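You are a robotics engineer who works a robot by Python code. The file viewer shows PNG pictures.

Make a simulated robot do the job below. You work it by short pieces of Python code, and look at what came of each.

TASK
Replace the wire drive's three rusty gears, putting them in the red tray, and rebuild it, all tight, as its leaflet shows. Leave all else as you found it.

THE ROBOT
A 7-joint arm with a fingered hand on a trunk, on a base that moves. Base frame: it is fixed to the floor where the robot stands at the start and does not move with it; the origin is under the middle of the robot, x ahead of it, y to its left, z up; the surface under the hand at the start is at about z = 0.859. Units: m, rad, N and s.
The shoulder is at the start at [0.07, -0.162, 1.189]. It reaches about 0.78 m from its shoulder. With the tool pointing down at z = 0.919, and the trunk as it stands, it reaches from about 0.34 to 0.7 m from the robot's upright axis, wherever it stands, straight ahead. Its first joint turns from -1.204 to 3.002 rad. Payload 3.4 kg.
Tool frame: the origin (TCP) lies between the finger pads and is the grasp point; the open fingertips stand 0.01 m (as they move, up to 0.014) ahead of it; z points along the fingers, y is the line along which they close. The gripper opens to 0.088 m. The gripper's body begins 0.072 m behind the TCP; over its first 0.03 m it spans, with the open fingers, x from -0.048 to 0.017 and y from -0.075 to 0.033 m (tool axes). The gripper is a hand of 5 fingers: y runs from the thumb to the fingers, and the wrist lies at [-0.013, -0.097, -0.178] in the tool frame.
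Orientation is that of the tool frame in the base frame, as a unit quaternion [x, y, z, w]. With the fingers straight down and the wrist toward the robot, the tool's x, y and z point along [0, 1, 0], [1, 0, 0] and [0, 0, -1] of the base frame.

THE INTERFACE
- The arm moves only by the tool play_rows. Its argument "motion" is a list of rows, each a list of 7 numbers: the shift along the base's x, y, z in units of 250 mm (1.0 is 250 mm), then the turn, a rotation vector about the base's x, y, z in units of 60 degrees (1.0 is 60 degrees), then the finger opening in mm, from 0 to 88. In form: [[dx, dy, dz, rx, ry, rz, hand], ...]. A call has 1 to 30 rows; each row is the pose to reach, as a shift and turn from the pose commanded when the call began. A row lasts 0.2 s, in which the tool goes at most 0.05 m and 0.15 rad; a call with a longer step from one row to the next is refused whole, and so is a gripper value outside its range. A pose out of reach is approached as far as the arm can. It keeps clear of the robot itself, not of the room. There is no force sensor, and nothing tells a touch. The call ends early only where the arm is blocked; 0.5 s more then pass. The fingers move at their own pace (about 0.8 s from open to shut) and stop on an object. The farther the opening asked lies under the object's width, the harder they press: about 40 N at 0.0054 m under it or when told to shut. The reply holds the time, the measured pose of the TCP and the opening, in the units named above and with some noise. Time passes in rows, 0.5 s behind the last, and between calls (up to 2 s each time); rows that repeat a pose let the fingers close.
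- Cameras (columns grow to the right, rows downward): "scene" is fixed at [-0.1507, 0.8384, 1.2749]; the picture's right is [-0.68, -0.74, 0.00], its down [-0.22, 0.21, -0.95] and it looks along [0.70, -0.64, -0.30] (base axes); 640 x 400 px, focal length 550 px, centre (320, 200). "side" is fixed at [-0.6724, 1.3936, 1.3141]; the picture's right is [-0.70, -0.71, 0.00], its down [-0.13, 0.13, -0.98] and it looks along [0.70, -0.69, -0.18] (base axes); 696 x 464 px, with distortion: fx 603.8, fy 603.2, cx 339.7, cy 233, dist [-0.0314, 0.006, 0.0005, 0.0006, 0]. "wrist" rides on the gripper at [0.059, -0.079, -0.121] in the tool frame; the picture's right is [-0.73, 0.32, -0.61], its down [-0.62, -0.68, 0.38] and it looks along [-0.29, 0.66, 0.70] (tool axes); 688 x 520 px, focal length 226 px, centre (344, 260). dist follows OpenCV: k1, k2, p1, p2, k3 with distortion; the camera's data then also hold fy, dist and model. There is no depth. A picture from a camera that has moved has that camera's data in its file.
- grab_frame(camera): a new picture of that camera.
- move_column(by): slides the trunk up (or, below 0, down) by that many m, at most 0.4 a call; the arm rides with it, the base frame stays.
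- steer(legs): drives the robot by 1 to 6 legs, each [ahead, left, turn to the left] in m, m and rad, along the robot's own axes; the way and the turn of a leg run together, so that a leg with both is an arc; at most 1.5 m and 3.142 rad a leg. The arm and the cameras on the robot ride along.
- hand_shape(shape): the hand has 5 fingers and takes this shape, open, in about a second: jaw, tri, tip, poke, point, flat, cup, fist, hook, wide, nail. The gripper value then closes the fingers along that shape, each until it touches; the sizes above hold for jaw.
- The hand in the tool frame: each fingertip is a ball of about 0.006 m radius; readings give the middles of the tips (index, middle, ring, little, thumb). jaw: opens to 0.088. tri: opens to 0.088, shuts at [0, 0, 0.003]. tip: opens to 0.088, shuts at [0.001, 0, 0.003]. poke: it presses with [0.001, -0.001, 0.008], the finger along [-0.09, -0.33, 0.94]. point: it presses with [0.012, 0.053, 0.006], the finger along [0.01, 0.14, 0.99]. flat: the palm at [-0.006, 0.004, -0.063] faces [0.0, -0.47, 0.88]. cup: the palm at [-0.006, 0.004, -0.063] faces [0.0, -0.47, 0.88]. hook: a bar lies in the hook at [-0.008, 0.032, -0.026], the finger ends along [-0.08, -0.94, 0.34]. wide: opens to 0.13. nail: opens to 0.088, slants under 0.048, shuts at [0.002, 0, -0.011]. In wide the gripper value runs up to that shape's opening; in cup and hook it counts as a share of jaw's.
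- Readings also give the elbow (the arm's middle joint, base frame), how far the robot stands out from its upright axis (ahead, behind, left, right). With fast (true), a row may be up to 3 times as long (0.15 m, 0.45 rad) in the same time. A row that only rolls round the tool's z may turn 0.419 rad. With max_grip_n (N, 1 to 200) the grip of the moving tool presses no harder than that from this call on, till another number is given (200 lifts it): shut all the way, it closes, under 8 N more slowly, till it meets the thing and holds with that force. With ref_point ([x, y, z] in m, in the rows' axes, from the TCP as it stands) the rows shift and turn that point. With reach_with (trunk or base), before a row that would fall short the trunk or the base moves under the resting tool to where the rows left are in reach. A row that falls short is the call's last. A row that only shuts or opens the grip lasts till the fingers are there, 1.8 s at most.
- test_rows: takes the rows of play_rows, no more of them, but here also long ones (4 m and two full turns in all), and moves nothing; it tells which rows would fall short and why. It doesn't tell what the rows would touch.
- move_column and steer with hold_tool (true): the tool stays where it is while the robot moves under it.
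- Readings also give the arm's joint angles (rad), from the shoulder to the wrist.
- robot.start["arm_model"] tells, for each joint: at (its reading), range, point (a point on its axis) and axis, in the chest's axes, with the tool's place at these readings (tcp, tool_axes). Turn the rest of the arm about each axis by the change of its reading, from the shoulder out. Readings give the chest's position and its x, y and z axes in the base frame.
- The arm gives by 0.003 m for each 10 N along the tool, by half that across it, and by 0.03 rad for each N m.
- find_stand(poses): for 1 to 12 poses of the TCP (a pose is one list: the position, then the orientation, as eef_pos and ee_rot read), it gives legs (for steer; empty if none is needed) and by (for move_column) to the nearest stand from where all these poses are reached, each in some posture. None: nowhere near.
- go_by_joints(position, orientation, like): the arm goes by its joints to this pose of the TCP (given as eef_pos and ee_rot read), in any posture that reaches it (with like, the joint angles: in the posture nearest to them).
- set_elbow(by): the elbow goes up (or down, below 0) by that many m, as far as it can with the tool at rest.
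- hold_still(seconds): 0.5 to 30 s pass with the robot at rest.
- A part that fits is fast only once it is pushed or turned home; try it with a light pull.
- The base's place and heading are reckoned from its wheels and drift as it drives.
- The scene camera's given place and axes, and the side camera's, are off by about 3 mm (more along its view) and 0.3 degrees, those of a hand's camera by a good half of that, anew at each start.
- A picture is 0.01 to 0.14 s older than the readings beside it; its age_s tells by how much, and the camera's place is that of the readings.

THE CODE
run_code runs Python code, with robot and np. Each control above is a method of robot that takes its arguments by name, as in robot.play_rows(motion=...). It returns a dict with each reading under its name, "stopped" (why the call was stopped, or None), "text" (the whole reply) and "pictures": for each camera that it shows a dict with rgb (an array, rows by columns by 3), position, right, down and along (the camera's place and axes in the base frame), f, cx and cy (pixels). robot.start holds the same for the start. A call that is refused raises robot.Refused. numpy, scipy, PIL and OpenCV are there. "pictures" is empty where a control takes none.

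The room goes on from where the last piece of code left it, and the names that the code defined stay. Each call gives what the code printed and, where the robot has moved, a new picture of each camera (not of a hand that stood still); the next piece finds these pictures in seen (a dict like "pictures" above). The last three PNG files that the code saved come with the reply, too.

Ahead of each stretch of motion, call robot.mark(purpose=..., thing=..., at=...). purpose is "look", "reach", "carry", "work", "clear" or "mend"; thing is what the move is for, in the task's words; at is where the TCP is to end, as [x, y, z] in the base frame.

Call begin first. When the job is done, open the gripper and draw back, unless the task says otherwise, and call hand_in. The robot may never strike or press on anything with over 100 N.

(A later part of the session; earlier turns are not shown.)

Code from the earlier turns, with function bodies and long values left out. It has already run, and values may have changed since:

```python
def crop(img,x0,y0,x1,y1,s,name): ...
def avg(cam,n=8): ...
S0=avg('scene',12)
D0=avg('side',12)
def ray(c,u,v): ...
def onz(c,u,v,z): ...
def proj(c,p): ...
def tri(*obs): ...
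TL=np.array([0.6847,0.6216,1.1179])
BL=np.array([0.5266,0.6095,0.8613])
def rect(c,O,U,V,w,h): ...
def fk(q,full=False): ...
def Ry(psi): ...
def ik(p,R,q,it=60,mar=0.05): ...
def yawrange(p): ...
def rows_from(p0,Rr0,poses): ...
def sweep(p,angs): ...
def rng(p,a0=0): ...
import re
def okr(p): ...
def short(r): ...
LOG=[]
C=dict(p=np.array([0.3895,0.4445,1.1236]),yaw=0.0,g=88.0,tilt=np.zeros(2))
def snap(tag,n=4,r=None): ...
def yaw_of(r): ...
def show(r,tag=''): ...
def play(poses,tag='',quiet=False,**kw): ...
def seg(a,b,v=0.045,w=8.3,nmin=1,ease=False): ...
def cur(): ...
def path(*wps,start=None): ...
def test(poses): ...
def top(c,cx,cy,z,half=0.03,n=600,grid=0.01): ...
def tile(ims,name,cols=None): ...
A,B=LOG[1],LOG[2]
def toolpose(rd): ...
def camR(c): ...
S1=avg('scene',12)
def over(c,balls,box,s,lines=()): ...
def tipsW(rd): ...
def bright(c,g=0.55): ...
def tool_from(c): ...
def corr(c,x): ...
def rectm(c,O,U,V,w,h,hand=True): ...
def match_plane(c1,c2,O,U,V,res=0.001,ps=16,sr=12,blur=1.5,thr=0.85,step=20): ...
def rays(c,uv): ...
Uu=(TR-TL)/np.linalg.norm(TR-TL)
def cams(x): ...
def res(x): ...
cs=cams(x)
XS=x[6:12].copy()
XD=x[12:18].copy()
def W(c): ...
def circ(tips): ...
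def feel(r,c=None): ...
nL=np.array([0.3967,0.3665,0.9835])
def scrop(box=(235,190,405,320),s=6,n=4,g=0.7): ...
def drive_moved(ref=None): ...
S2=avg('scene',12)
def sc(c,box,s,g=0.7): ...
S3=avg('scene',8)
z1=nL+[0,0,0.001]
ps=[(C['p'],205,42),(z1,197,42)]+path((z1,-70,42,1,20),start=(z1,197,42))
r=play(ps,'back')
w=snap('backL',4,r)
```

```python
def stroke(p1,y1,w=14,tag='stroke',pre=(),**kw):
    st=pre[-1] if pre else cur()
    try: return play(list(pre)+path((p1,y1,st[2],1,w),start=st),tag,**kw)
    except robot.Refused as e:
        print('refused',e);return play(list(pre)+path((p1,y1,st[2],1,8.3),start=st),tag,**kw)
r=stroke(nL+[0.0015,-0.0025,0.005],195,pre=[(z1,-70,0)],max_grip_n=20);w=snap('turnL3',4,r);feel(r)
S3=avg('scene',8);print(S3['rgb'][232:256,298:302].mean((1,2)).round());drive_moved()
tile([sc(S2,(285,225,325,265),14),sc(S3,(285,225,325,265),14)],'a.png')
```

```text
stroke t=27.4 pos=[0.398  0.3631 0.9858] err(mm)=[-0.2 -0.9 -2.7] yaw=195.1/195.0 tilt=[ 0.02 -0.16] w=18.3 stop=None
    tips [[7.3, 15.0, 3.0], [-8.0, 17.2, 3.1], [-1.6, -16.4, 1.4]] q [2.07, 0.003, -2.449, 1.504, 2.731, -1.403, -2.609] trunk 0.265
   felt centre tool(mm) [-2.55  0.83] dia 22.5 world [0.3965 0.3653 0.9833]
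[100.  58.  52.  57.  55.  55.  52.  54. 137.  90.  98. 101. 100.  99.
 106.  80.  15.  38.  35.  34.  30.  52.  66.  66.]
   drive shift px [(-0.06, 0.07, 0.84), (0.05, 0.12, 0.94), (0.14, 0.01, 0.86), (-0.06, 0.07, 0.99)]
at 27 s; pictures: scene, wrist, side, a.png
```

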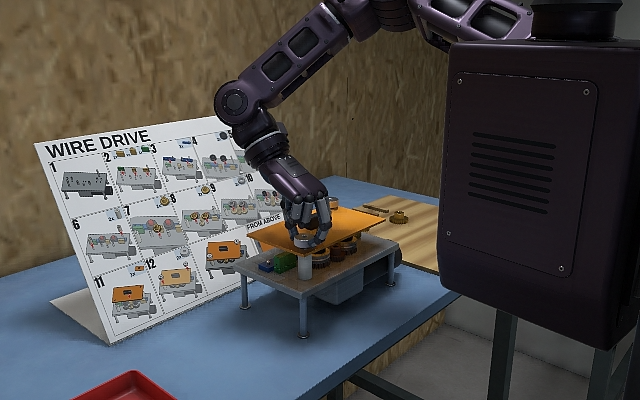

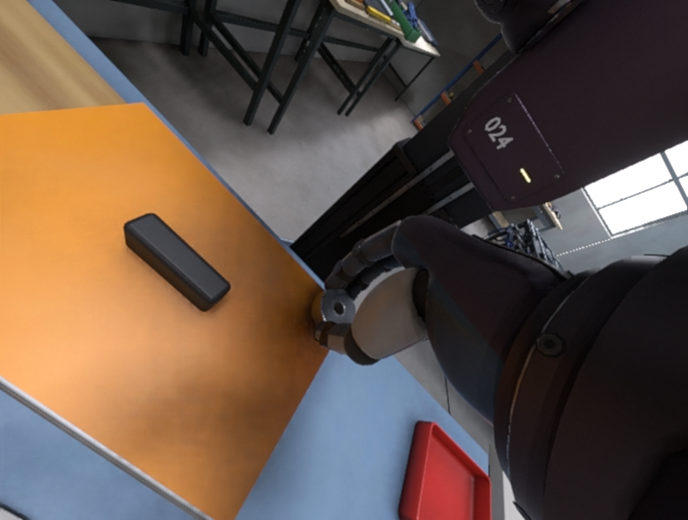

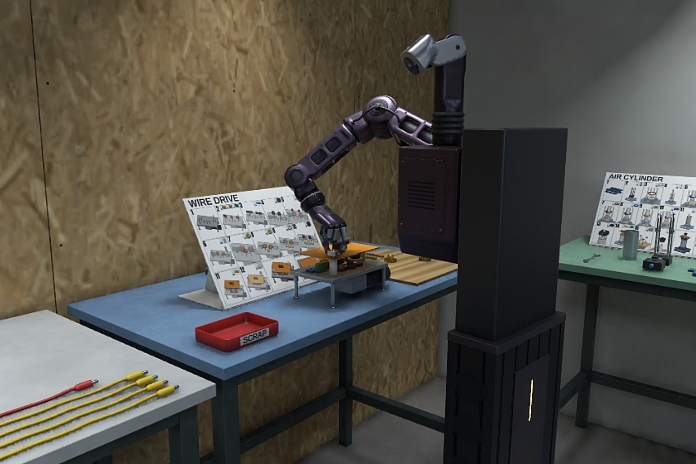

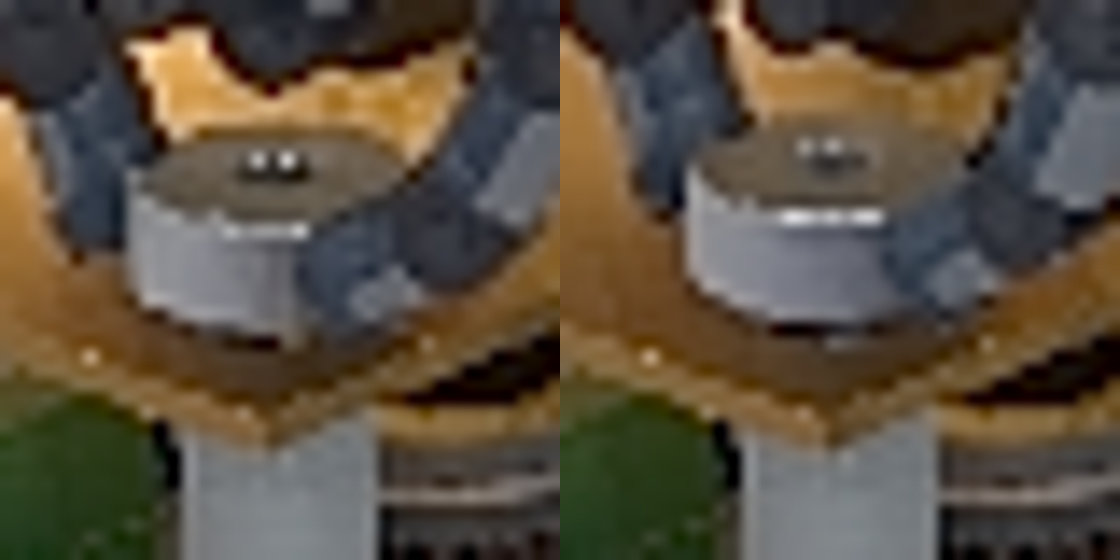

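```python
PITCH=0.00125
turns={'nL':548.}
def wind(p,y1,g,w=20,tag='back',quiet=True):
    y0=C['yaw'];s=np.sign(y1-y0)
    ps=[(C['p'],y0,g),(p,y0+s*8,g)]+path((p,y1,g,1,w),start=(p,y0+s*8,g))
    return play(ps,tag,quiet=quiet)
def unscrew(key,base,ya,yb,gopen,N=20,pull=0.003,pitch=None):
    pitch=pitch or PITCH
    p=base+[0,0,pitch*turns[key]/360]
    wind(p,ya,gopen)
    turns[key]+=yb-ya
    r=stroke(base+[0,0,pitch*turns[key]/360+pull],yb,pre=[(p,ya,0)],max_grip_n=N,tag=f'{key} {turns[key]}');feel(r);return r
r=unscrew('nL',nL,-70,195,42);w=snap('turnL4',4,r)
S3=avg('scene',8);print(S3['rgb'][228:256,298:302].mean((1,2)).round());drive_moved()
tile([sc(S2,(285,225,325,265),14),sc(S3,(285,225,325,265),14)],'a.png')
```

```text
nL 813.0 t=34.4 pos=[0.3962 0.3659 0.9863] err(mm)=[-0.5 -0.6 -3. ] yaw=231.2/195.0 tilt=[0. 0.] w=18.8 stop=None
    tips [[6.8, 16.7, 2.8], [-6.0, 14.6, 2.9], [-0.7, -18.0, 2.0]] q [2.149, -0.159, -2.464, 1.585, 2.538, -1.414, -3.011] trunk 0.265
   felt centre tool(mm) [ 3.08 -0.66] dia 23.5 world [0.399  0.3645 0.9837]
[144. 143. 142. 134. 160.  65.  65.  71.  65.  63.  54.  89. 120.  93.
  99.  98.  98. 100. 110.  44.  28.  36.  34.  35.  31.  52.  66.  65.]
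   drive shift px [(-0.02, 0.04, 0.99), (0.06, 0.14, 0.96), (0.11, -0.01, 0.88), (-0.05, 0.05, 1.0)]
at 34 s; pictures: scene, wrist, side, a.png
```

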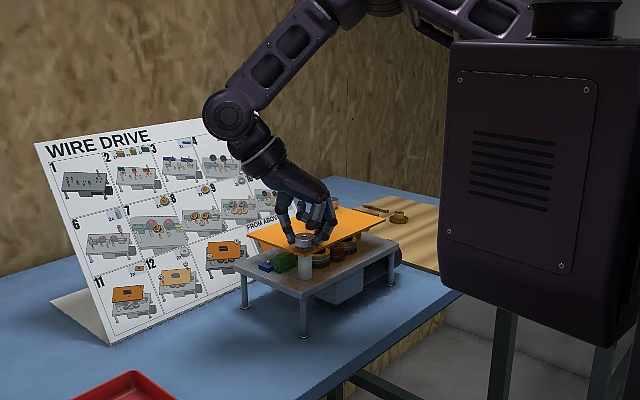

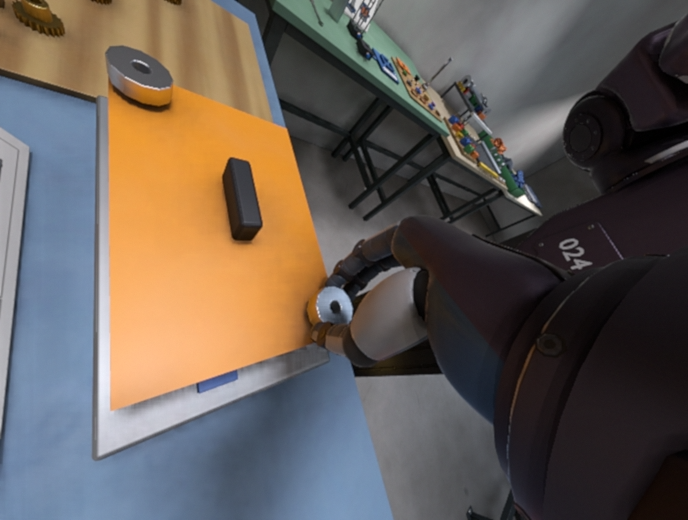

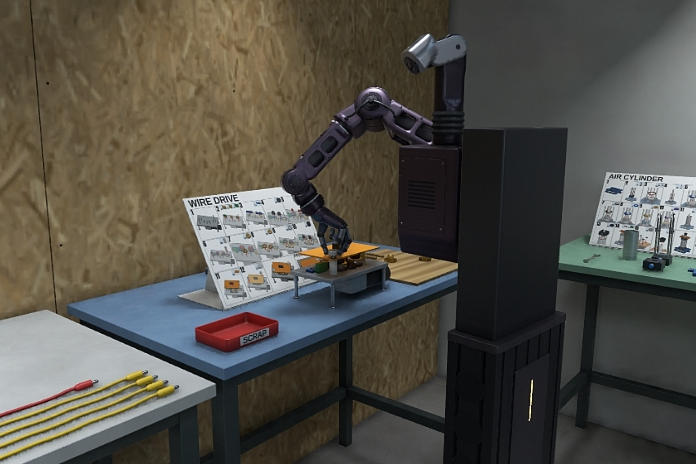

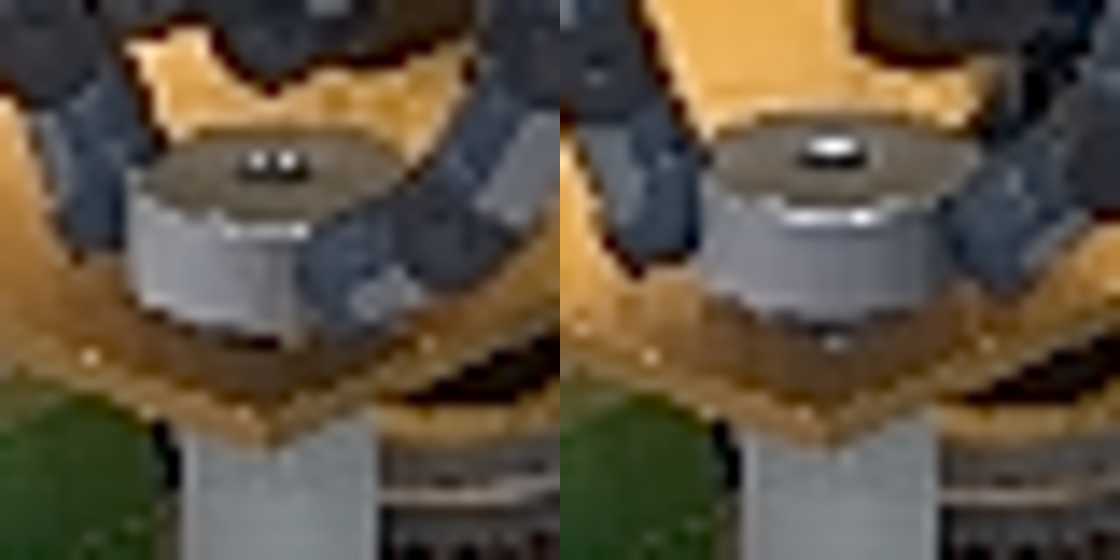

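```python
print(r['text']);print({k:v for k,v in r.items() if k not in('text','pictures')}.keys())
```

```text
time: 34.4
eef_pos: [0.3962, 0.3659, 0.9863]
ee_rot: [0.943, -0.332, 0.0, 0.0]
width: 0.0188
shape: tri
fingertips: [[0.0068, 0.0167, 0.0028], [-0.006, 0.0146, 0.0029], [-0.0215, -0.0038, -0.0553], [-0.0306, -0.0054, -0.06], [-0.0007, -0.018, 0.002]]
joint angles: [2.149, -0.159, -2.464, 1.585, 2.538, -1.414, -3.011]
elbow: [0.3342, 0.2869, 1.3381]
out of reach, approached as far as the arm can: row 13 (row 13: joint 6, 7 at its end (1 is at the shoulder); short by 0.001 m and 0.192 rad)
joints allow a turn about the tool's z of: [2.618, 0.0]
trunk travel left (down, up): [-0.675, 0.265]
robot x, y, heading: [-0.0012, 0.3815, 0.002]
stands out: [0.523, 0.261, 0.261, 0.261]
chest position: [0.0005, 0.3789, 1.1892]
chest axes: [[1.0, -0.0013, -0.0019], [0.0013, 1.0, 0.0016], [0.0019, -0.0016, 1.0]]
dict_keys(['stopped', 'time', 'eef_pos', 'ee_rot', 'width', 'shape', 'fingertips', 'joint angles', 'elbow', 'out of reach, approached as far as the arm can', "joints allow a turn about the tool's z of", 'trunk travel left (down, up)', 'robot x, y, heading', 'stands out', 'chest position', 'chest axes'])
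at 34 s; pictures: none, as the robot has not moved
```

```python
turns['nL']=704.
C['p']=np.array([0.3965,0.3660,0.9878]);C['yaw']=231.2
OOR='out of reach, approached as far as the arm can'
class Short(Exception): pass
def play(poses,tag='',quiet=False,**kw):
    r=None
    for i in range(0,len(poses),30):
        ch=poses[i:i+30]
        rows=[[*map(float,(np.array(p)-C['p'])/0.25),0.0,0.0,float((y-C['yaw'])/60),float(g)] for p,y,g in ch]
        r=robot.play_rows(motion=rows,**kw);C['last']=r
        if r['stopped'] or OOR in r:
            print('SHORT/STOPPED',tag,r['stopped'],r['text'])
            m=re.match(r'row (\d+)',r.get(OOR,''));k=int(m.group(1))-1 if m else len(ch)-1
            C['yaw']=float(ch[k][1]);C['g']=float(ch[k][2]);C['yaw']=float(yaw_of(r)[0]);C['p']=np.array(r['eef_pos'])
            raise Short(tag)
        C['p']=np.array(ch[-1][0],float);C['yaw']=float(ch[-1][1]);C['g']=float(ch[-1][2])
        extra=[k for k in r if k not in KNOWN]
        if extra: print('   note:',{k:r[k] for k in extra})
    if not quiet: show(r,tag)
    return r
KNOWN={'stopped','text','pictures','time','eef_pos','ee_rot','width','shape','fingertips','joint angles','elbow',"joints allow a turn about the tool's z of",'trunk travel left (down, up)','robot x, y, heading','stands out','chest position','chest axes'}
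for dz in(0,0.03,0.06,0.1):
    for st in(10.5,20):
        p=nL+[0,0,0.0025+dz]
        a=list(np.arange(223,-71,-st))
        print(dz,st,test([(p,y,42) for y in a]))
```

```text
0 10.5 None
0 20 None
0.03 10.5 row 1, 2, 3 (row 1: joint 6, 7 at its end (1 is at the shoulder); short by 0.011 m and 0.052 rad; another posture of the arm reaches the last pose; with reach_with the robot looks for a place from which the rows are in reach)
0.03 20 row 1, 2 (row 1: joint 6, 7 at its end (1 is at the shoulder); short by 0.011 m and 0.052 rad; another posture of the arm reaches the last pose; with reach_with the robot looks for a place from which the rows are in reach)
0.06 10.5 row 1, 2, 3, 4, 5 (row 1: joint 6, 7 at its end (1 is at the shoulder); short by 0.05 m and 0.122 rad; another posture of the arm reaches the last pose; with reach_with the robot looks for a place from which the rows are in reach)
0.06 20 row 1, 2, 3, 4 (row 1: joint 6, 7 at its end (1 is at the shoulder); short by 0.05 m and 0.122 rad; another posture of the arm reaches the last pose; with reach_with the robot looks for a place from which the rows are in reach)
0.1 10.5 row 1, 2, 3, 4, 5, 6, 7, 8 (row 1: joint 6, 7 at its end (1 is at the shoulder); short by 0.087 m and 0.122 rad; another posture of the arm reaches the last pose; with reach_with the robot looks for a place from which the rows are in reach)
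0.1 20 row 1, 2, 3, 4, 5 (row 1: joint 6, 7 at its end (1 is at the shoulder); short by 0.087 m and 0.122 rad; another posture of the arm reaches the last pose; with reach_with the robot looks for a place from which the rows are in reach)
at 34 s; pictures: scene, wrist, side
```

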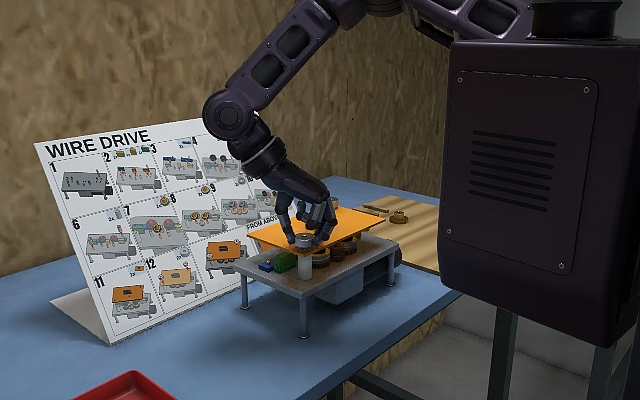

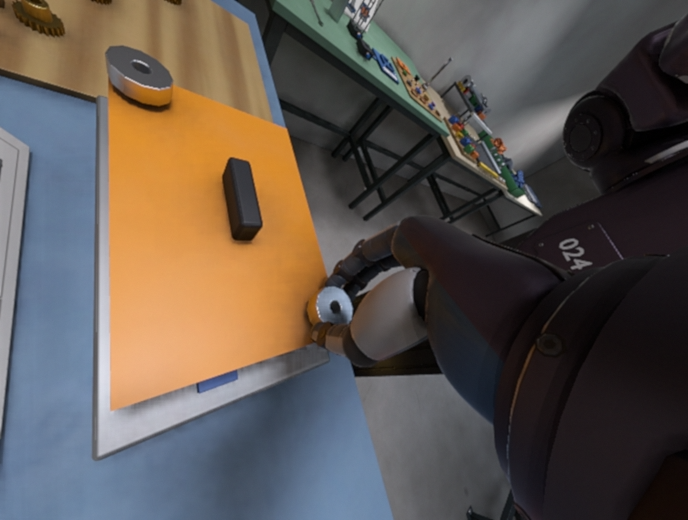

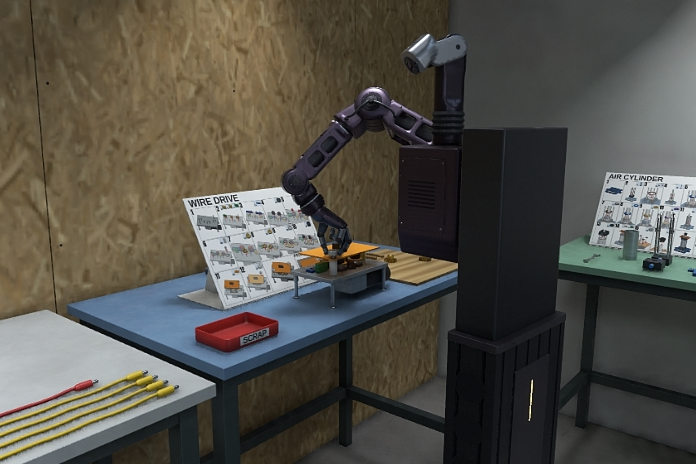

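```python
def wind(p,y1,g,tag='back',quiet=True):
    y0=C['yaw'];s=np.sign(y1-y0)
    for w in(20,17,14,11):
        ps=[(C['p'],y0,g),(p,y0+s*8,g)]+path((p,y1,g,1,w),start=(p,y0+s*8,g))
        t=test(ps)
        if not t: return play(ps,tag,quiet=quiet)
        print('wind test',w,t)
    raise Short('wind')
def stroke(p1,y1,w=14,tag='stroke',pre=(),**kw):
    st=pre[-1] if pre else cur()
    for ww in(w,12,10,16):
        ps=list(pre)+path((p1,y1,st[2],1,ww),start=st);t=test(ps)
        if not t: return play(ps,tag,**kw)
        print('stroke test',ww,t)
    raise Short('stroke')
r=unscrew('nL',nL,-70,195,42);w=snap('turnL5',4,r)
S3=avg('scene',8);print(S3['rgb'][228:256,298:302].mean((1,2)).round());drive_moved()
tile([sc(S2,(285,225,325,265),14),sc(S3,(285,225,325,265),14)],'a.png')
```

```text
nL 969.0 t=45.3 pos=[0.398  0.3662 0.9876] err(mm)=[ 1.3 -0.3 -2.3] yaw=194.4/195.0 tilt=[-0.35 -0.45] w=20.1 stop=None
    tips [[8.8, 16.3, 3.4], [-7.3, 16.9, 3.3], [2.3, -15.4, 2.3]] q [2.063, 0.014, -2.421, 1.51, 2.717, -1.401, -2.574] trunk 0.265
   felt centre tool(mm) [0.19 1.55] dia 22.2 world [0.3966 0.3657 0.9846]
[ 12. 109.  92.  92.  57.  48.  57.  51.  52.  51.  40. 142.  93.  97.
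  98. 103. 102. 109.  89.  28.  30.  36.  34.  34.  30.  52.  67.  67.]
   drive shift px [(-0.06, 0.07, 0.85), (0.05, 0.13, 0.94), (0.13, 0.0, 0.86), (-0.06, 0.07, 0.99)]
at 45 s; pictures: scene, wrist, side, a.png
```

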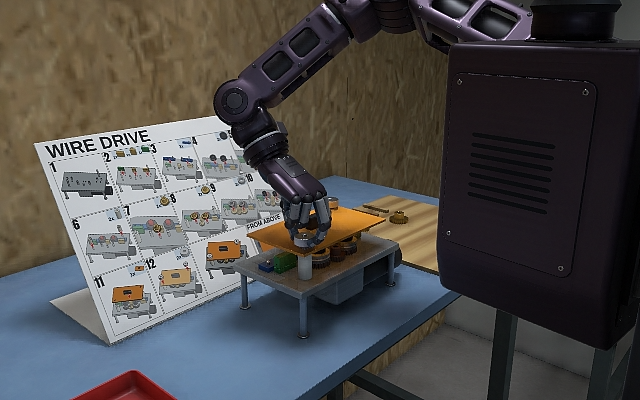

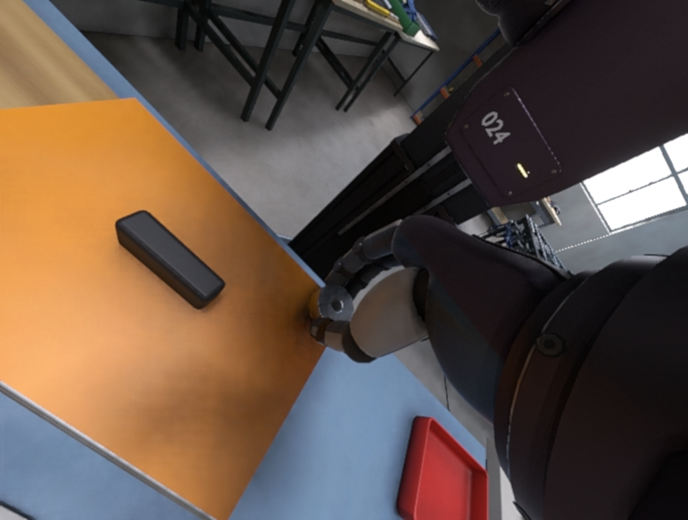

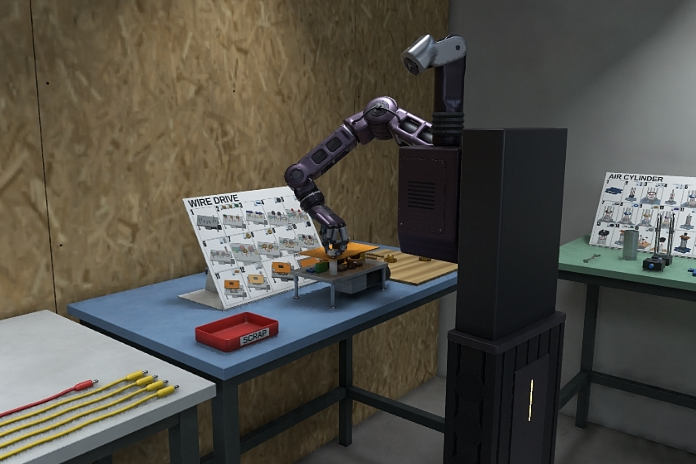

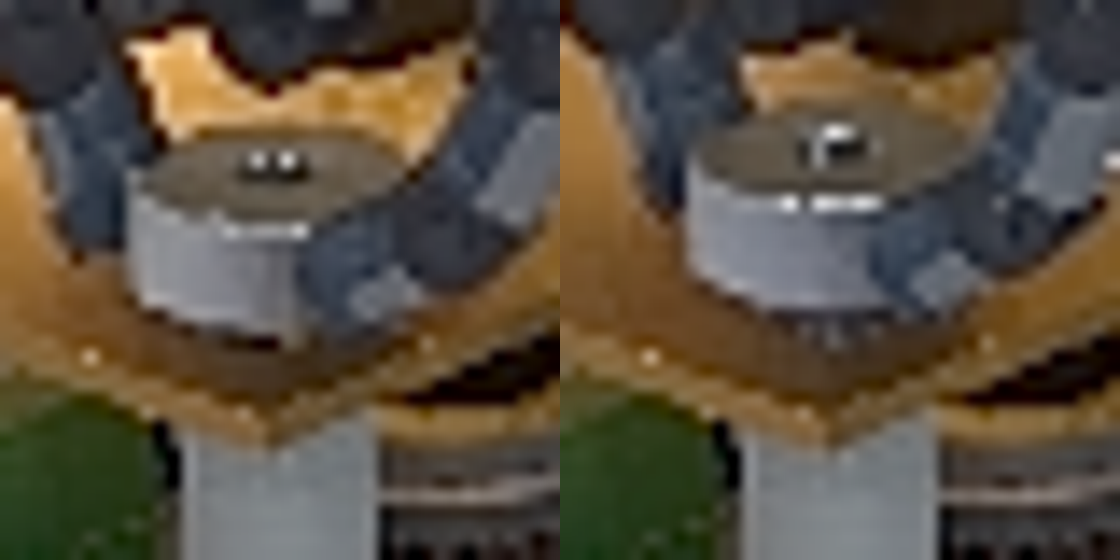

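```python
def zerr(r): return (r['eef_pos'][2]-C['p'][2])*1000
for k in range(3):
    r=unscrew('nL',nL,-70,195,42);w=snap('turnL',4,r)
    S3=avg('scene',8);print(S3['rgb'][228:256,298:302].mean((1,2)).round())
    if zerr(r)>-1.3: break
drive_moved()
tile([sc(S2,(285,225,325,265),14),sc(S3,(285,225,325,265),14)],'a.png')
```

```text
nL 1234.0 t=56.0 pos=[0.3978 0.3651 0.9898] err(mm)=[ 1.1 -1.4 -1. ] yaw=194.7/195.0 tilt=[-0.1 -0.5] w=19.2 stop=None
    tips [[6.7, 16.2, 2.9], [-8.2, 15.7, 3.0], [2.2, -17.8, 2.1]] q [2.072, 0.005, -2.431, 1.506, 2.731, -1.407, -2.59] trunk 0.265
   felt centre tool(mm) [-0.21 -0.18] dia 23.6 world [0.3979 0.3654 0.9871]
[ 90. 107.  88.  86.  40.  55.  53.  50.  51.  42.  89.  99.  94.  94.
  97.  99. 102. 107.  42.  32.  31.  35.  34.  32.  31.  52.  66.  65.]
   drive shift px [(-0.05, 0.07, 0.84), (0.03, 0.11, 0.94), (0.16, 0.01, 0.86), (-0.06, 0.07, 0.99)]
at 56 s; pictures: scene, wrist, side, a.png
```

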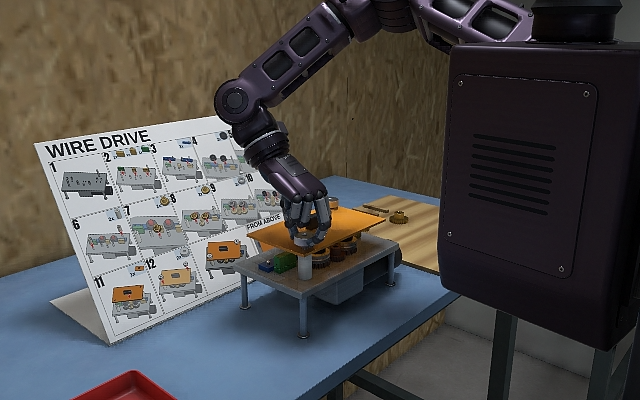

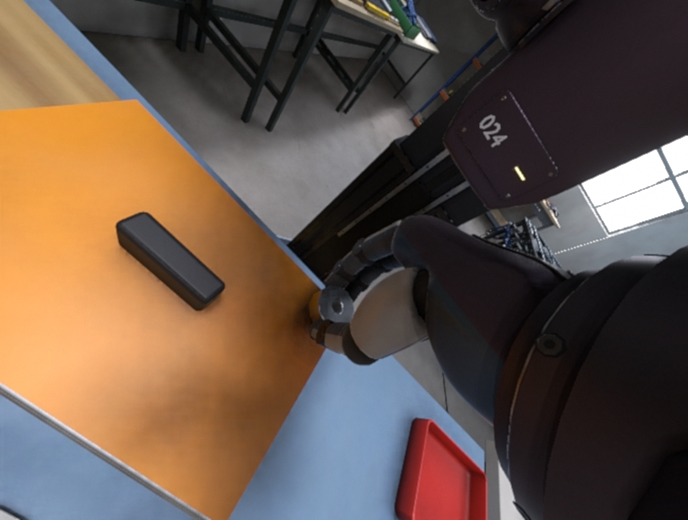

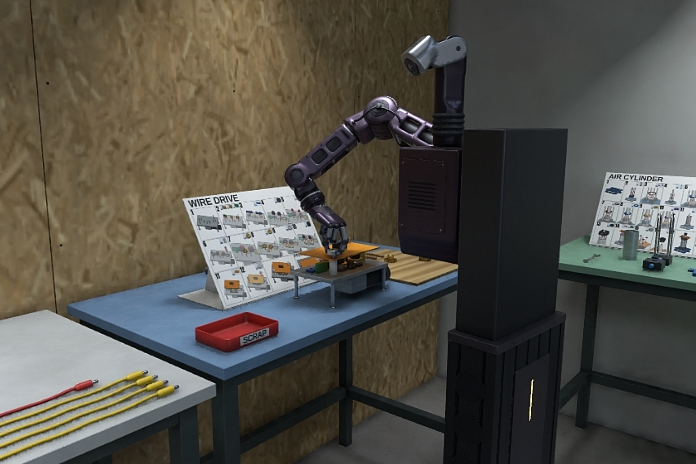

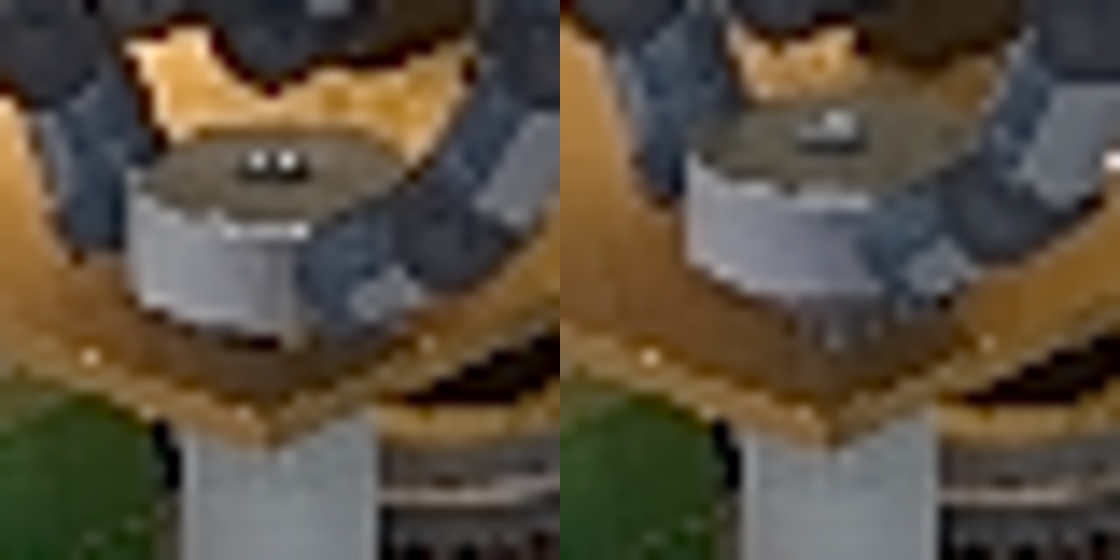

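```python
def edgeL(c):
    pr=c['rgb'][222:256,298:302].mean((1,2))
    i=max(k for k in range(len(pr)-8) if pr[k]>80 and pr[k-1]>75 and pr[k-2]>75)
    return 222+i+np.clip((pr[i]-25)/85,0,1)+np.clip((pr[i+1]-25)/85,0,1)
e0=edgeL(S1);print(e0,edgeL(S2),edgeL(S3))
for k in range(3):
    r=unscrew('nL',nL,-70,195,42);w=snap('turnL',4,r)
    S3=avg('scene',8);rise=(e0-edgeL(S3))*1.5;print('rise',rise,'thread',turns['nL']/360*1.25)
    if abs(rise-turns['nL']/360*1.25)>1.2: break
drive_moved()
tile([sc(S2,(285,225,325,265),14),sc(S3,(285,225,325,265),14)],'a.png')
```

```text
248.82352941176472 248.1235294117647 246.16372549019607
nL 1499.0 t=66.7 pos=[0.3968 0.3681 0.991 ] err(mm)=[ 0.1  1.6 -0.7] yaw=194.8/195.0 tilt=[-0.18  0.14] w=18.3 stop=None
    tips [[8.2, 16.8, 3.1], [-7.4, 13.9, 2.7], [0.9, -16.1, 1.5]] q [2.075, 0.002, -2.429, 1.508, 2.73, -1.408, -2.583] trunk 0.265
   felt centre tool(mm) [3.13 0.67] dia 21.8 world [0.397  0.3649 0.9886]
rise 6.438235294117675 thread 5.204861111111111
   drive shift px [(-0.06, 0.07, 0.85), (0.05, 0.12, 0.94), (0.13, 0.0, 0.87), (-0.06, 0.06, 0.99)]
at 67 s; pictures: scene, wrist, side, a.png
```

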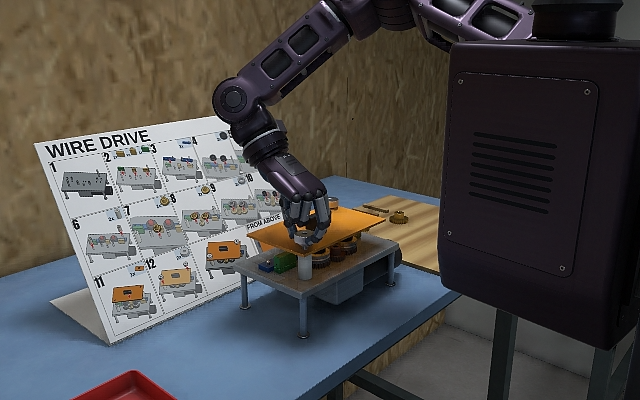

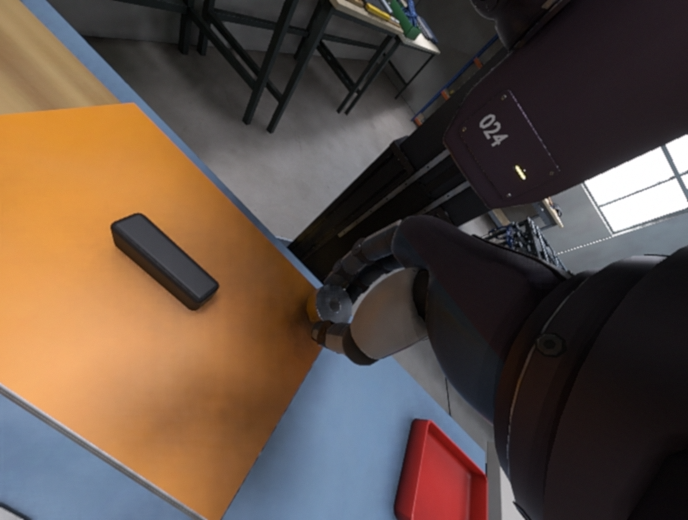

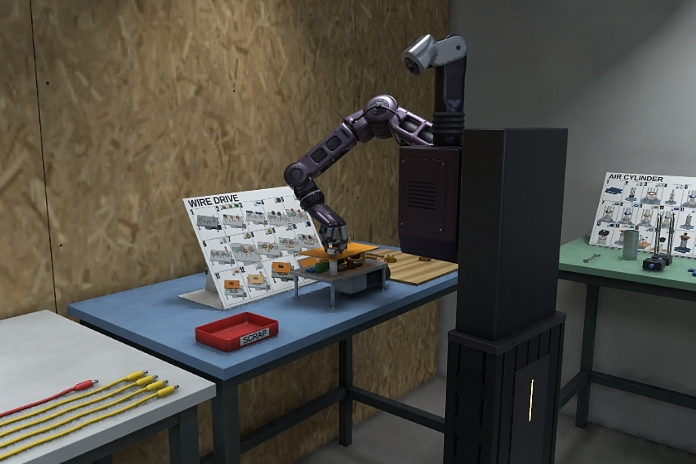

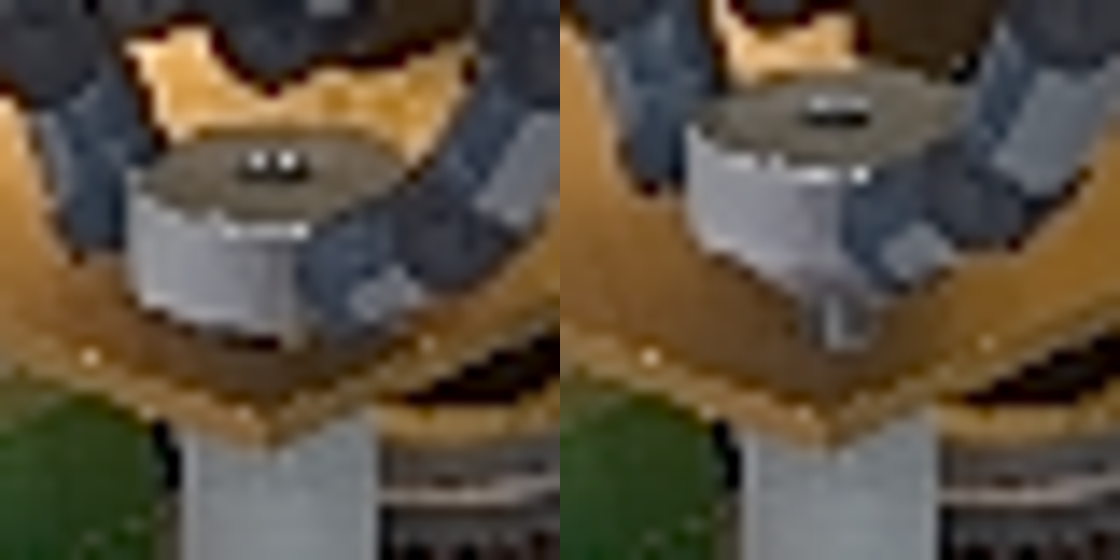

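```python
robot.mark(purpose="carry",thing="left thumb nut",at=[0.36,0.50,0.867])
r=play(path((C['p']+[0,0,0.005],195,0,0.0025)),'lift');feel(r)
S3=avg('scene',8);print((e0-edgeL(S3))*1.5);drive_moved()
tile([sc(S2,(285,220,325,260),14),sc(S3,(285,220,325,260),14)],'a.png')
```

```text
lift t=67.5 pos=[0.3964 0.3701 0.9945] err(mm)=[-0.3  3.6 -2.2] yaw=194.8/195.0 tilt=[-0.2  0.3] w=19.7 stop=None
    tips [[7.7, 16.0, 3.6], [-7.2, 14.9, 2.9], [0.4, -17.3, 1.4]] q [2.096, -0.014, -2.454, 1.504, 2.761, -1.412, -2.604] trunk 0.265
   felt centre tool(mm) [ 1.4  -0.07] dia 22.5 world [0.3968 0.3688 0.9919]
10.835294117647095
   drive shift px [(-0.05, 0.06, 0.86), (0.04, 0.12, 0.95), (0.14, 0.0, 0.87), (-0.05, 0.06, 0.99)]
at 68 s; pictures: scene, wrist, side, a.png
```

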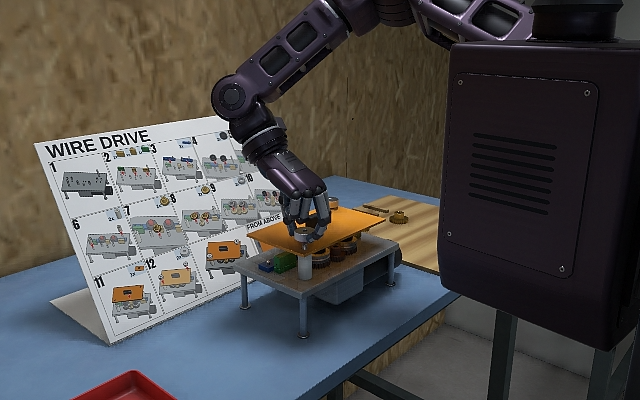

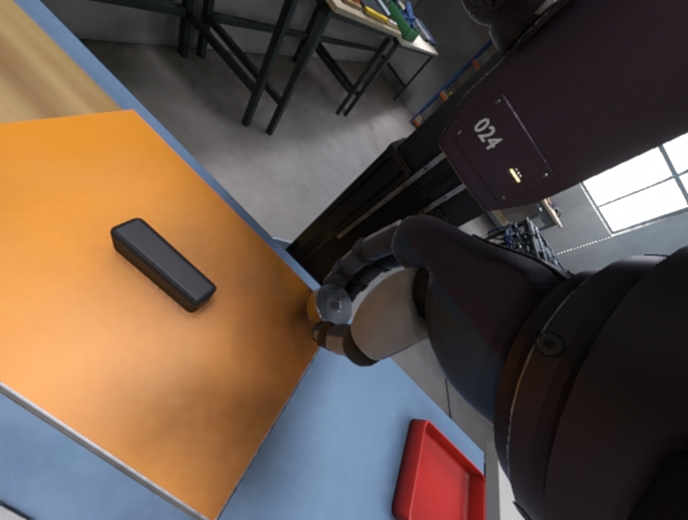

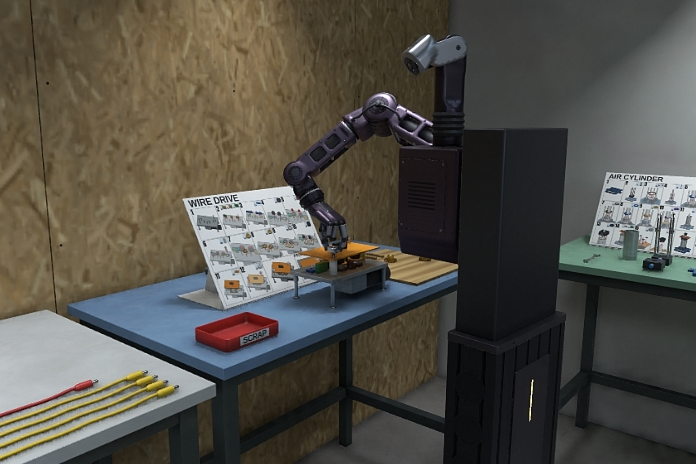

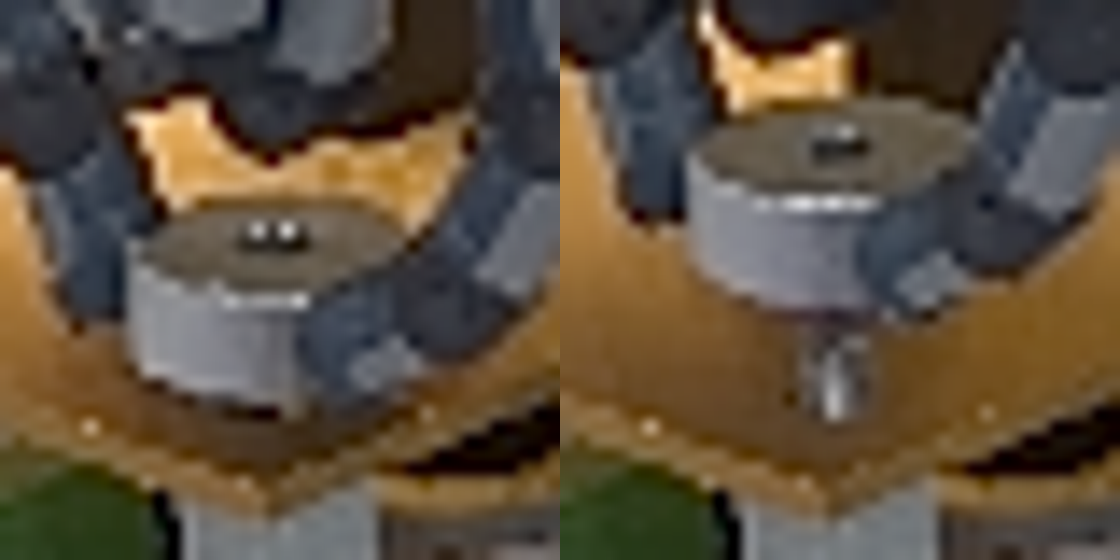

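```python
SC=corr(S0,XS);DC=corr(D0,XD)
def wc(c,box,s,g=0.8): return sc(c,box,s,g)
T1=[l for l in LOG if l['tag']=='turnL1'][0]
tile([wc(cs['s2'],(190,190,290,400),4),wc(cs['s2'],(0,170,150,350),4.5),wc(B,(0,140,260,400),3.2)],'a.png')
tile([wc(S0,(40,280,140,360),7),wc(S0,(60,350,200,400),5)],'b.png')
```

```text
at 68 s; pictures: b.png
```

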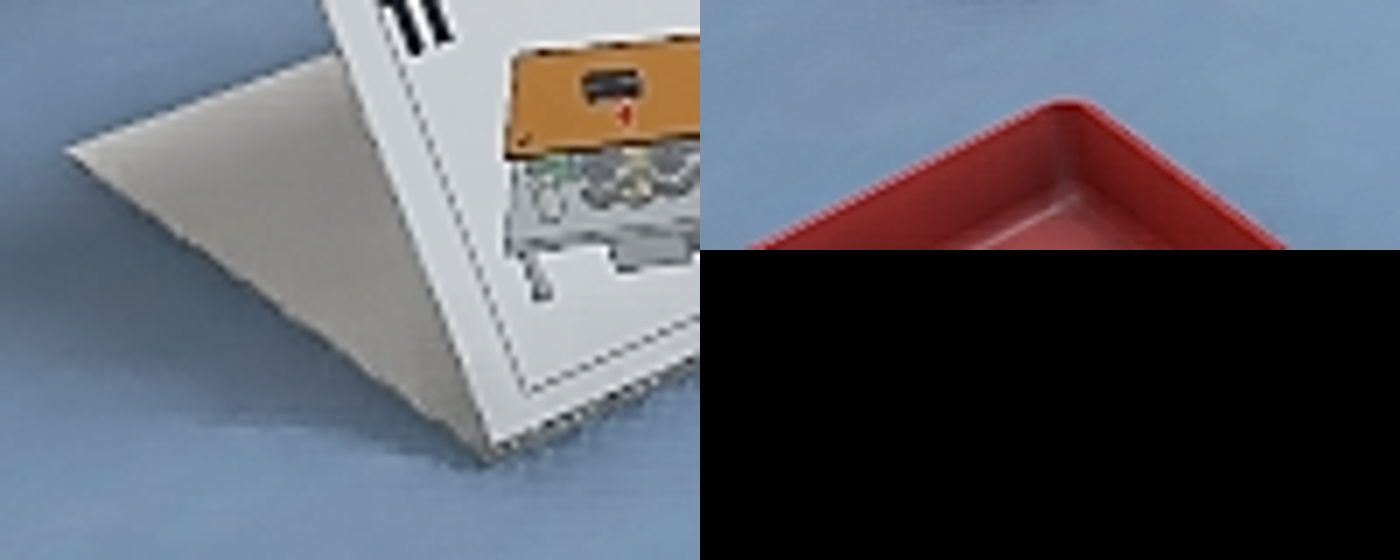

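```python
_n=[0]
def out(ims,cols=None):
    _n[0]+=1;tile(ims if isinstance(ims,list) else [ims],f'o{_n[0]}.png',cols)
out([wc(cs['s2'],(190,190,290,400),4),wc(cs['s2'],(0,170,150,350),4.5),wc(B,(0,140,260,400),3.2)])
print('foot NL',tri((SC,220+377/4.5,170+742/4.5),(cs['s2'],254.5,379),(W(T1),228,356),(cs['A'],235.5,368.5),(DC,180+688/4.5,220+393/4.5)))
print('board NL',tri((SC,220+1010/4.5,170+468/4.5),(cs['W0'],180+70/5,190+910/5),(cs['s2'],386,472.5),(DC,180+1066/4.5,220+288/4.5)))
print('table NR',tri((SC,547,223.5),(cs['W0'],391.5,467.5),(cs['B'],398.5,168),(DC,180+1395/4.5,220+191/4.5)))
print('table FR',tri((SC,220+517/4.5,170+23/4.5),(cs['A'],399,161),(DC,180+785/4.5,220+90/4.5)))
print('table FL',tri((cs['s2'],204.5,70.5),(DC,67,304)))
print('leaf foot',tri((SC,40+487/7,280+460/7),(cs['s2'],203.5,223.5),(W(T1),41,121)))
print('tray FR',tri((SC,60+368/5,350+100/5),(cs['s2'],130,258),(DC,180+300/4.5,220+414/4.5)))
```

```text
foot NL (array([0.3709, 0.3923, 0.852 ]), [array([-0.2,  0.5]), array([-1.4,  0. ]), array([1.1, 0.6]), array([ 0.5, -1.2]), array([ 0. , -0.4])])
board NL (array([0.345 , 0.0898, 0.8584]), [array([0.2, 0.4]), array([-0.5, -0.2]), array([ 0.6, -0.3]), array([ 0.1, -0.1])])
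table NR (array([ 0.3566, -0.3109,  0.8515]), [array([-0.8, -1. ]), array([0.4, 0.3]), array([-0.4,  0.7]), array([0.3, 0.1])])
table FR (array([ 1.0105, -0.3074,  0.8304]), [array([4.6, 0.2]), array([2. , 1.4]), array([-6.1,  0.4])])
table FL (array([0.8564, 0.8633, 0.85  ]), [array([ 0. , -0.9]), array([0.4, 0.5])])
leaf foot (array([0.5309, 0.6064, 0.8521]), [array([0.6, 0.4]), array([-1.1,  0.3]), array([ 1.9, -2.1])])
tray FR (array([0.4167, 0.6212, 0.8797]), [array([ 0.6, -0.1]), array([-0.2, -0.8]), array([0.1, 0.1])])
at 68 s; pictures: none, as the robot has not moved
```

```python
ZT=0.8505
ang=np.radians(5.4);DU=np.array([np.sin(ang),-np.cos(ang),0]);DV=np.array([np.cos(ang),np.sin(ang),0]);DCN=np.array([0.4493,0.2915,0])
HAND=[((-0.014,0.0,-0.085),0.04),((-0.014,-0.035,-0.11),0.042),((-0.013,-0.065,-0.14),0.045),((-0.013,-0.097,-0.178),0.055),((0.063,-0.089,-0.131),0.035),((-0.01,0.03,-0.045),0.028),((0,-0.035,-0.045),0.02)]
def boxd(p,c,u,v,hu,hv,z0,z1):
    d=p-c;q=np.array([abs(d@u)-hu,abs(d@v)-hv,max(z0-p[2],p[2]-z1)]);return np.linalg.norm(np.maximum(q,0))+min(q.max(),0)
def clear(poses,top=0.988):
    best={}
    for p,y,g in poses:
        R=Ry(y)
        for c,rad in HAND:
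            X=p+R@np.array(c)
            ds={'drive':min(boxd(X,DCN,DU,DV,0.12,0.07,0.85,0.93),boxd(X,DCN,DU,DV,0.1,0.06,0.85,top)),'tray':boxd(X,np.array([0.36,0.69,0]),DU,DV,0.078,0.056,0.85,0.881)}
            q=X-TL;a=np.clip(q@Uu,0,0.42);vv=(BL-TL)/np.linalg.norm(BL-TL);b=np.clip(q@vv,0,0.31);ds['leaf']=np.linalg.norm(q-a*Uu-b*vv)
            for k,d in ds.items(): best[k]=min(best.get(k,9),round(float(d-rad),3))
    return best
PARK={'nL':np.array([0.335,0.485]),'nR':np.array([0.40,0.49])}
pk=np.r_[PARK['nL'],ZT+0.013]
ps=path((C['p']+[0,-0.002,0.014],187,0,0.01),([0.36,0.45,1.01],110,0),(pk+[0,0,0.07],45,0),(pk+[0,0,0.012],25,0,0.025),(pk+[0,0,0.004],25,0))
print(len(ps),clear(ps[8:]),test(ps))
```

```text
24 {'drive': 0.037, 'tray': 0.099, 'leaf': 0.148} row 18, 19, 20, 21, 22, 23, 24 (row 18: joint 3, 5 at its end (1 is at the shoulder); short by 0.008 m and 0.105 rad; another posture of the arm reaches the last pose; with reach_with the robot looks for a place from which the rows are in reach)
at 68 s; pictures: scene, wrist, side
```

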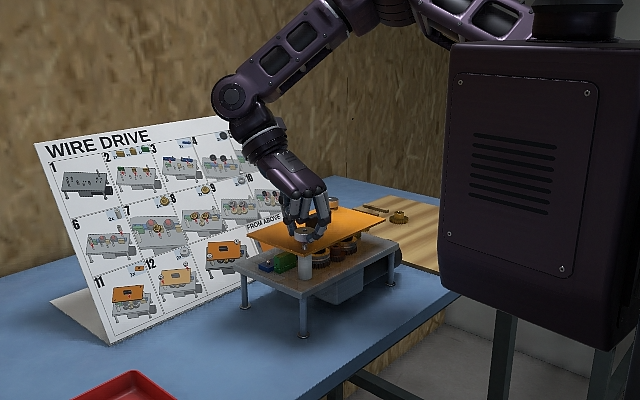

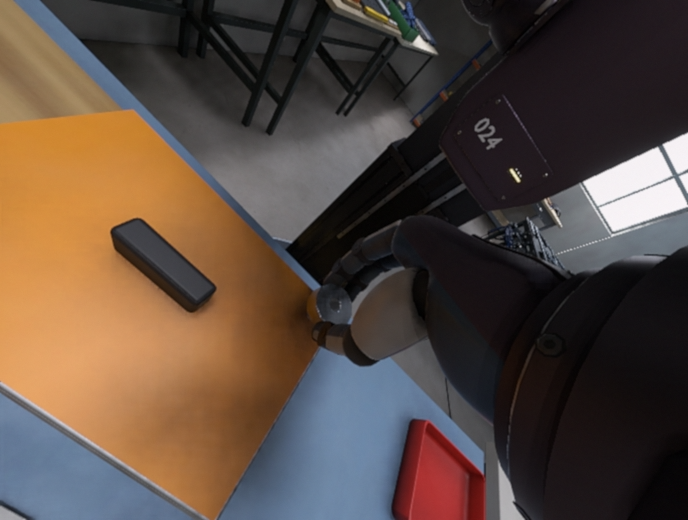

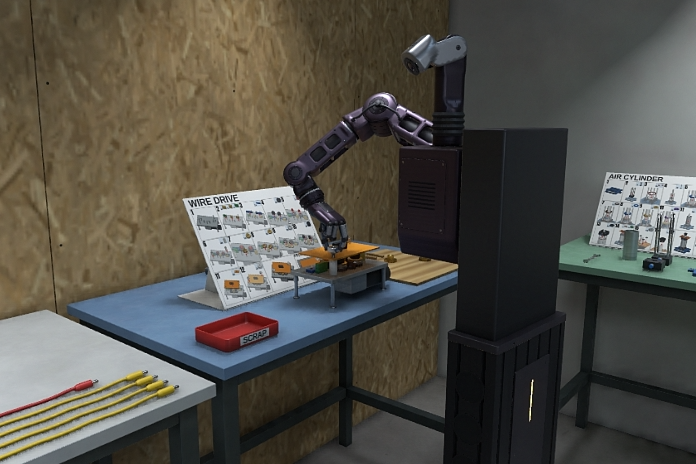

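```python
ps=path((C['p']+[0,-0.002,0.014],187,0,0.01),([0.385,0.42,1.02],110,0),([0.36,0.475,1.01],50,0),(pk+[0,0,0.07],35,0),(pk+[0,0,0.012],25,0,0.025),(pk+[0,0,0.004],25,0))
t=test(ps);print(len(ps),clear(ps[8:]),t)
if not t:
    r=play(ps,'carry');feel(r);w=snap('parkL',4,r)
    out([over(W(w),[],(260,240,400,380),5),scrop((200,310,305,400),6.66)])
```

```text
26 {'drive': 0.037, 'tray': 0.099, 'leaf': 0.148} row 21, 22, 23, 24, 25, 26 (row 21: joint 3, 5 at its end (1 is at the shoulder); short by 0.04 m and 0.14 rad; another posture of the arm reaches the last pose; with reach_with the robot looks for a place from which the rows are in reach)
at 68 s; pictures: scene, wrist, side
```

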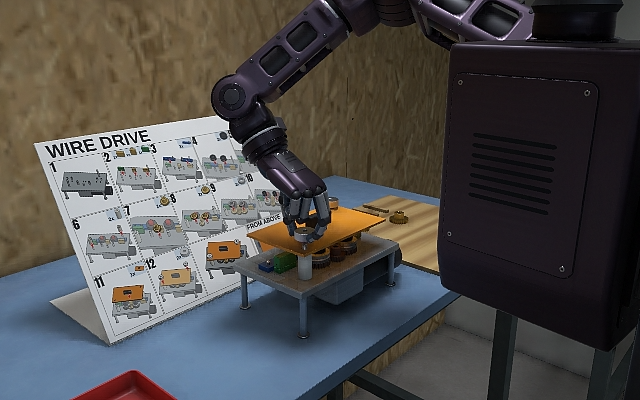

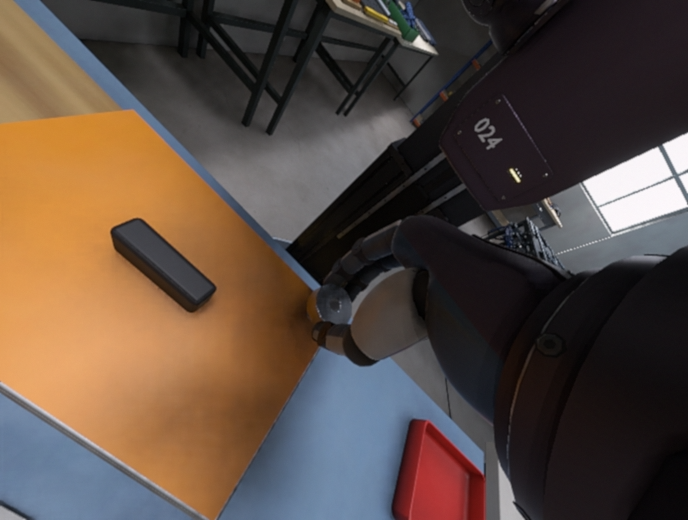

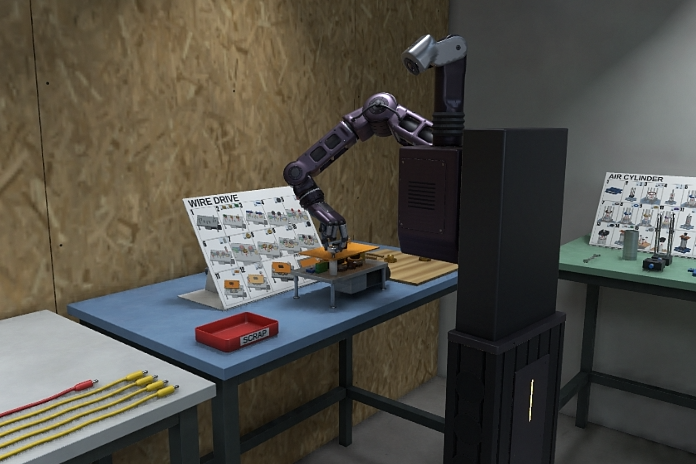

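```python
nR=np.array([0.502,0.2165,0.984])
def testlong(poses):
    # thin to 30 rows
    return test(poses)
up=(C['p']+[0,-0.002,0.014],187,0,0.01)
cands={}
for nm,(m1,m2) in {'a':([0.42,0.40,1.03],[0.42,0.44,1.03]),'b':([0.40,0.39,1.02],[0.40,0.42,1.02]),'c':([0.44,0.40,1.02],[0.44,0.45,1.02]),'d':([0.40,0.38,1.05],[0.39,0.44,1.06])}.items():
    for pkk in([0.335,0.485],[0.40,0.49]):
        pk=np.r_[pkk,ZT+0.013]
        ps=path(up,(m1,120,0),(m2,45,0),(pk+[0,0,0.11],25,0),(pk+[0,0,0.012],15,0),(pk+[0,0,0.004],15,0))
        cands[nm,pkk[0]]=ps;t=test(ps);print(nm,pkk,len(ps),clear(ps[8:]),t and t[:90])
for y in(195,170,150):
    pk=np.r_[0.335,0.53,ZT+0.013];ps=path(up,(pk+[0,0,0.12],y,0),(pk,y,0));t=test(ps);print(y,clear(ps[4:]),t and t[:90])
```

```text
a [0.335, 0.485] 28 {'drive': 0.037, 'tray': 0.104, 'leaf': 0.149} None
a [0.4, 0.49] 28 {'drive': 0.032, 'tray': 0.106, 'leaf': 0.089} None
b [0.335, 0.485] 28 {'drive': 0.037, 'tray': 0.104, 'leaf': 0.149} None
b [0.4, 0.49] 28 {'drive': 0.032, 'tray': 0.106, 'leaf': 0.089} None
c [0.335, 0.485] 28 {'drive': 0.037, 'tray': 0.104, 'leaf': 0.14} None
c [0.4, 0.49] 28 {'drive': 0.032, 'tray': 0.106, 'leaf': 0.089} None
d [0.335, 0.485] 28 {'drive': 0.037, 'tray': 0.104, 'leaf': 0.149} row 20, 21, 22, 23, 24, 25, 26, 27, 28 (row 20: joint 3 at its end (1 is at the shoulder);
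d [0.4, 0.49] 28 {'drive': 0.032, 'tray': 0.106, 'leaf': 0.089} row 20, 21, 22, 23, 24, 25, 26, 27, 28 (row 20: joint 3 at its end (1 is at the shoulder);
195 {'drive': 0.066, 'tray': 0.052, 'leaf': 0.12} None
170 {'drive': 0.029, 'tray': 0.04, 'leaf': 0.126} None
150 {'drive': 0.011, 'tray': 0.032, 'leaf': 0.135} None
at 68 s; pictures: scene, wrist, side
```

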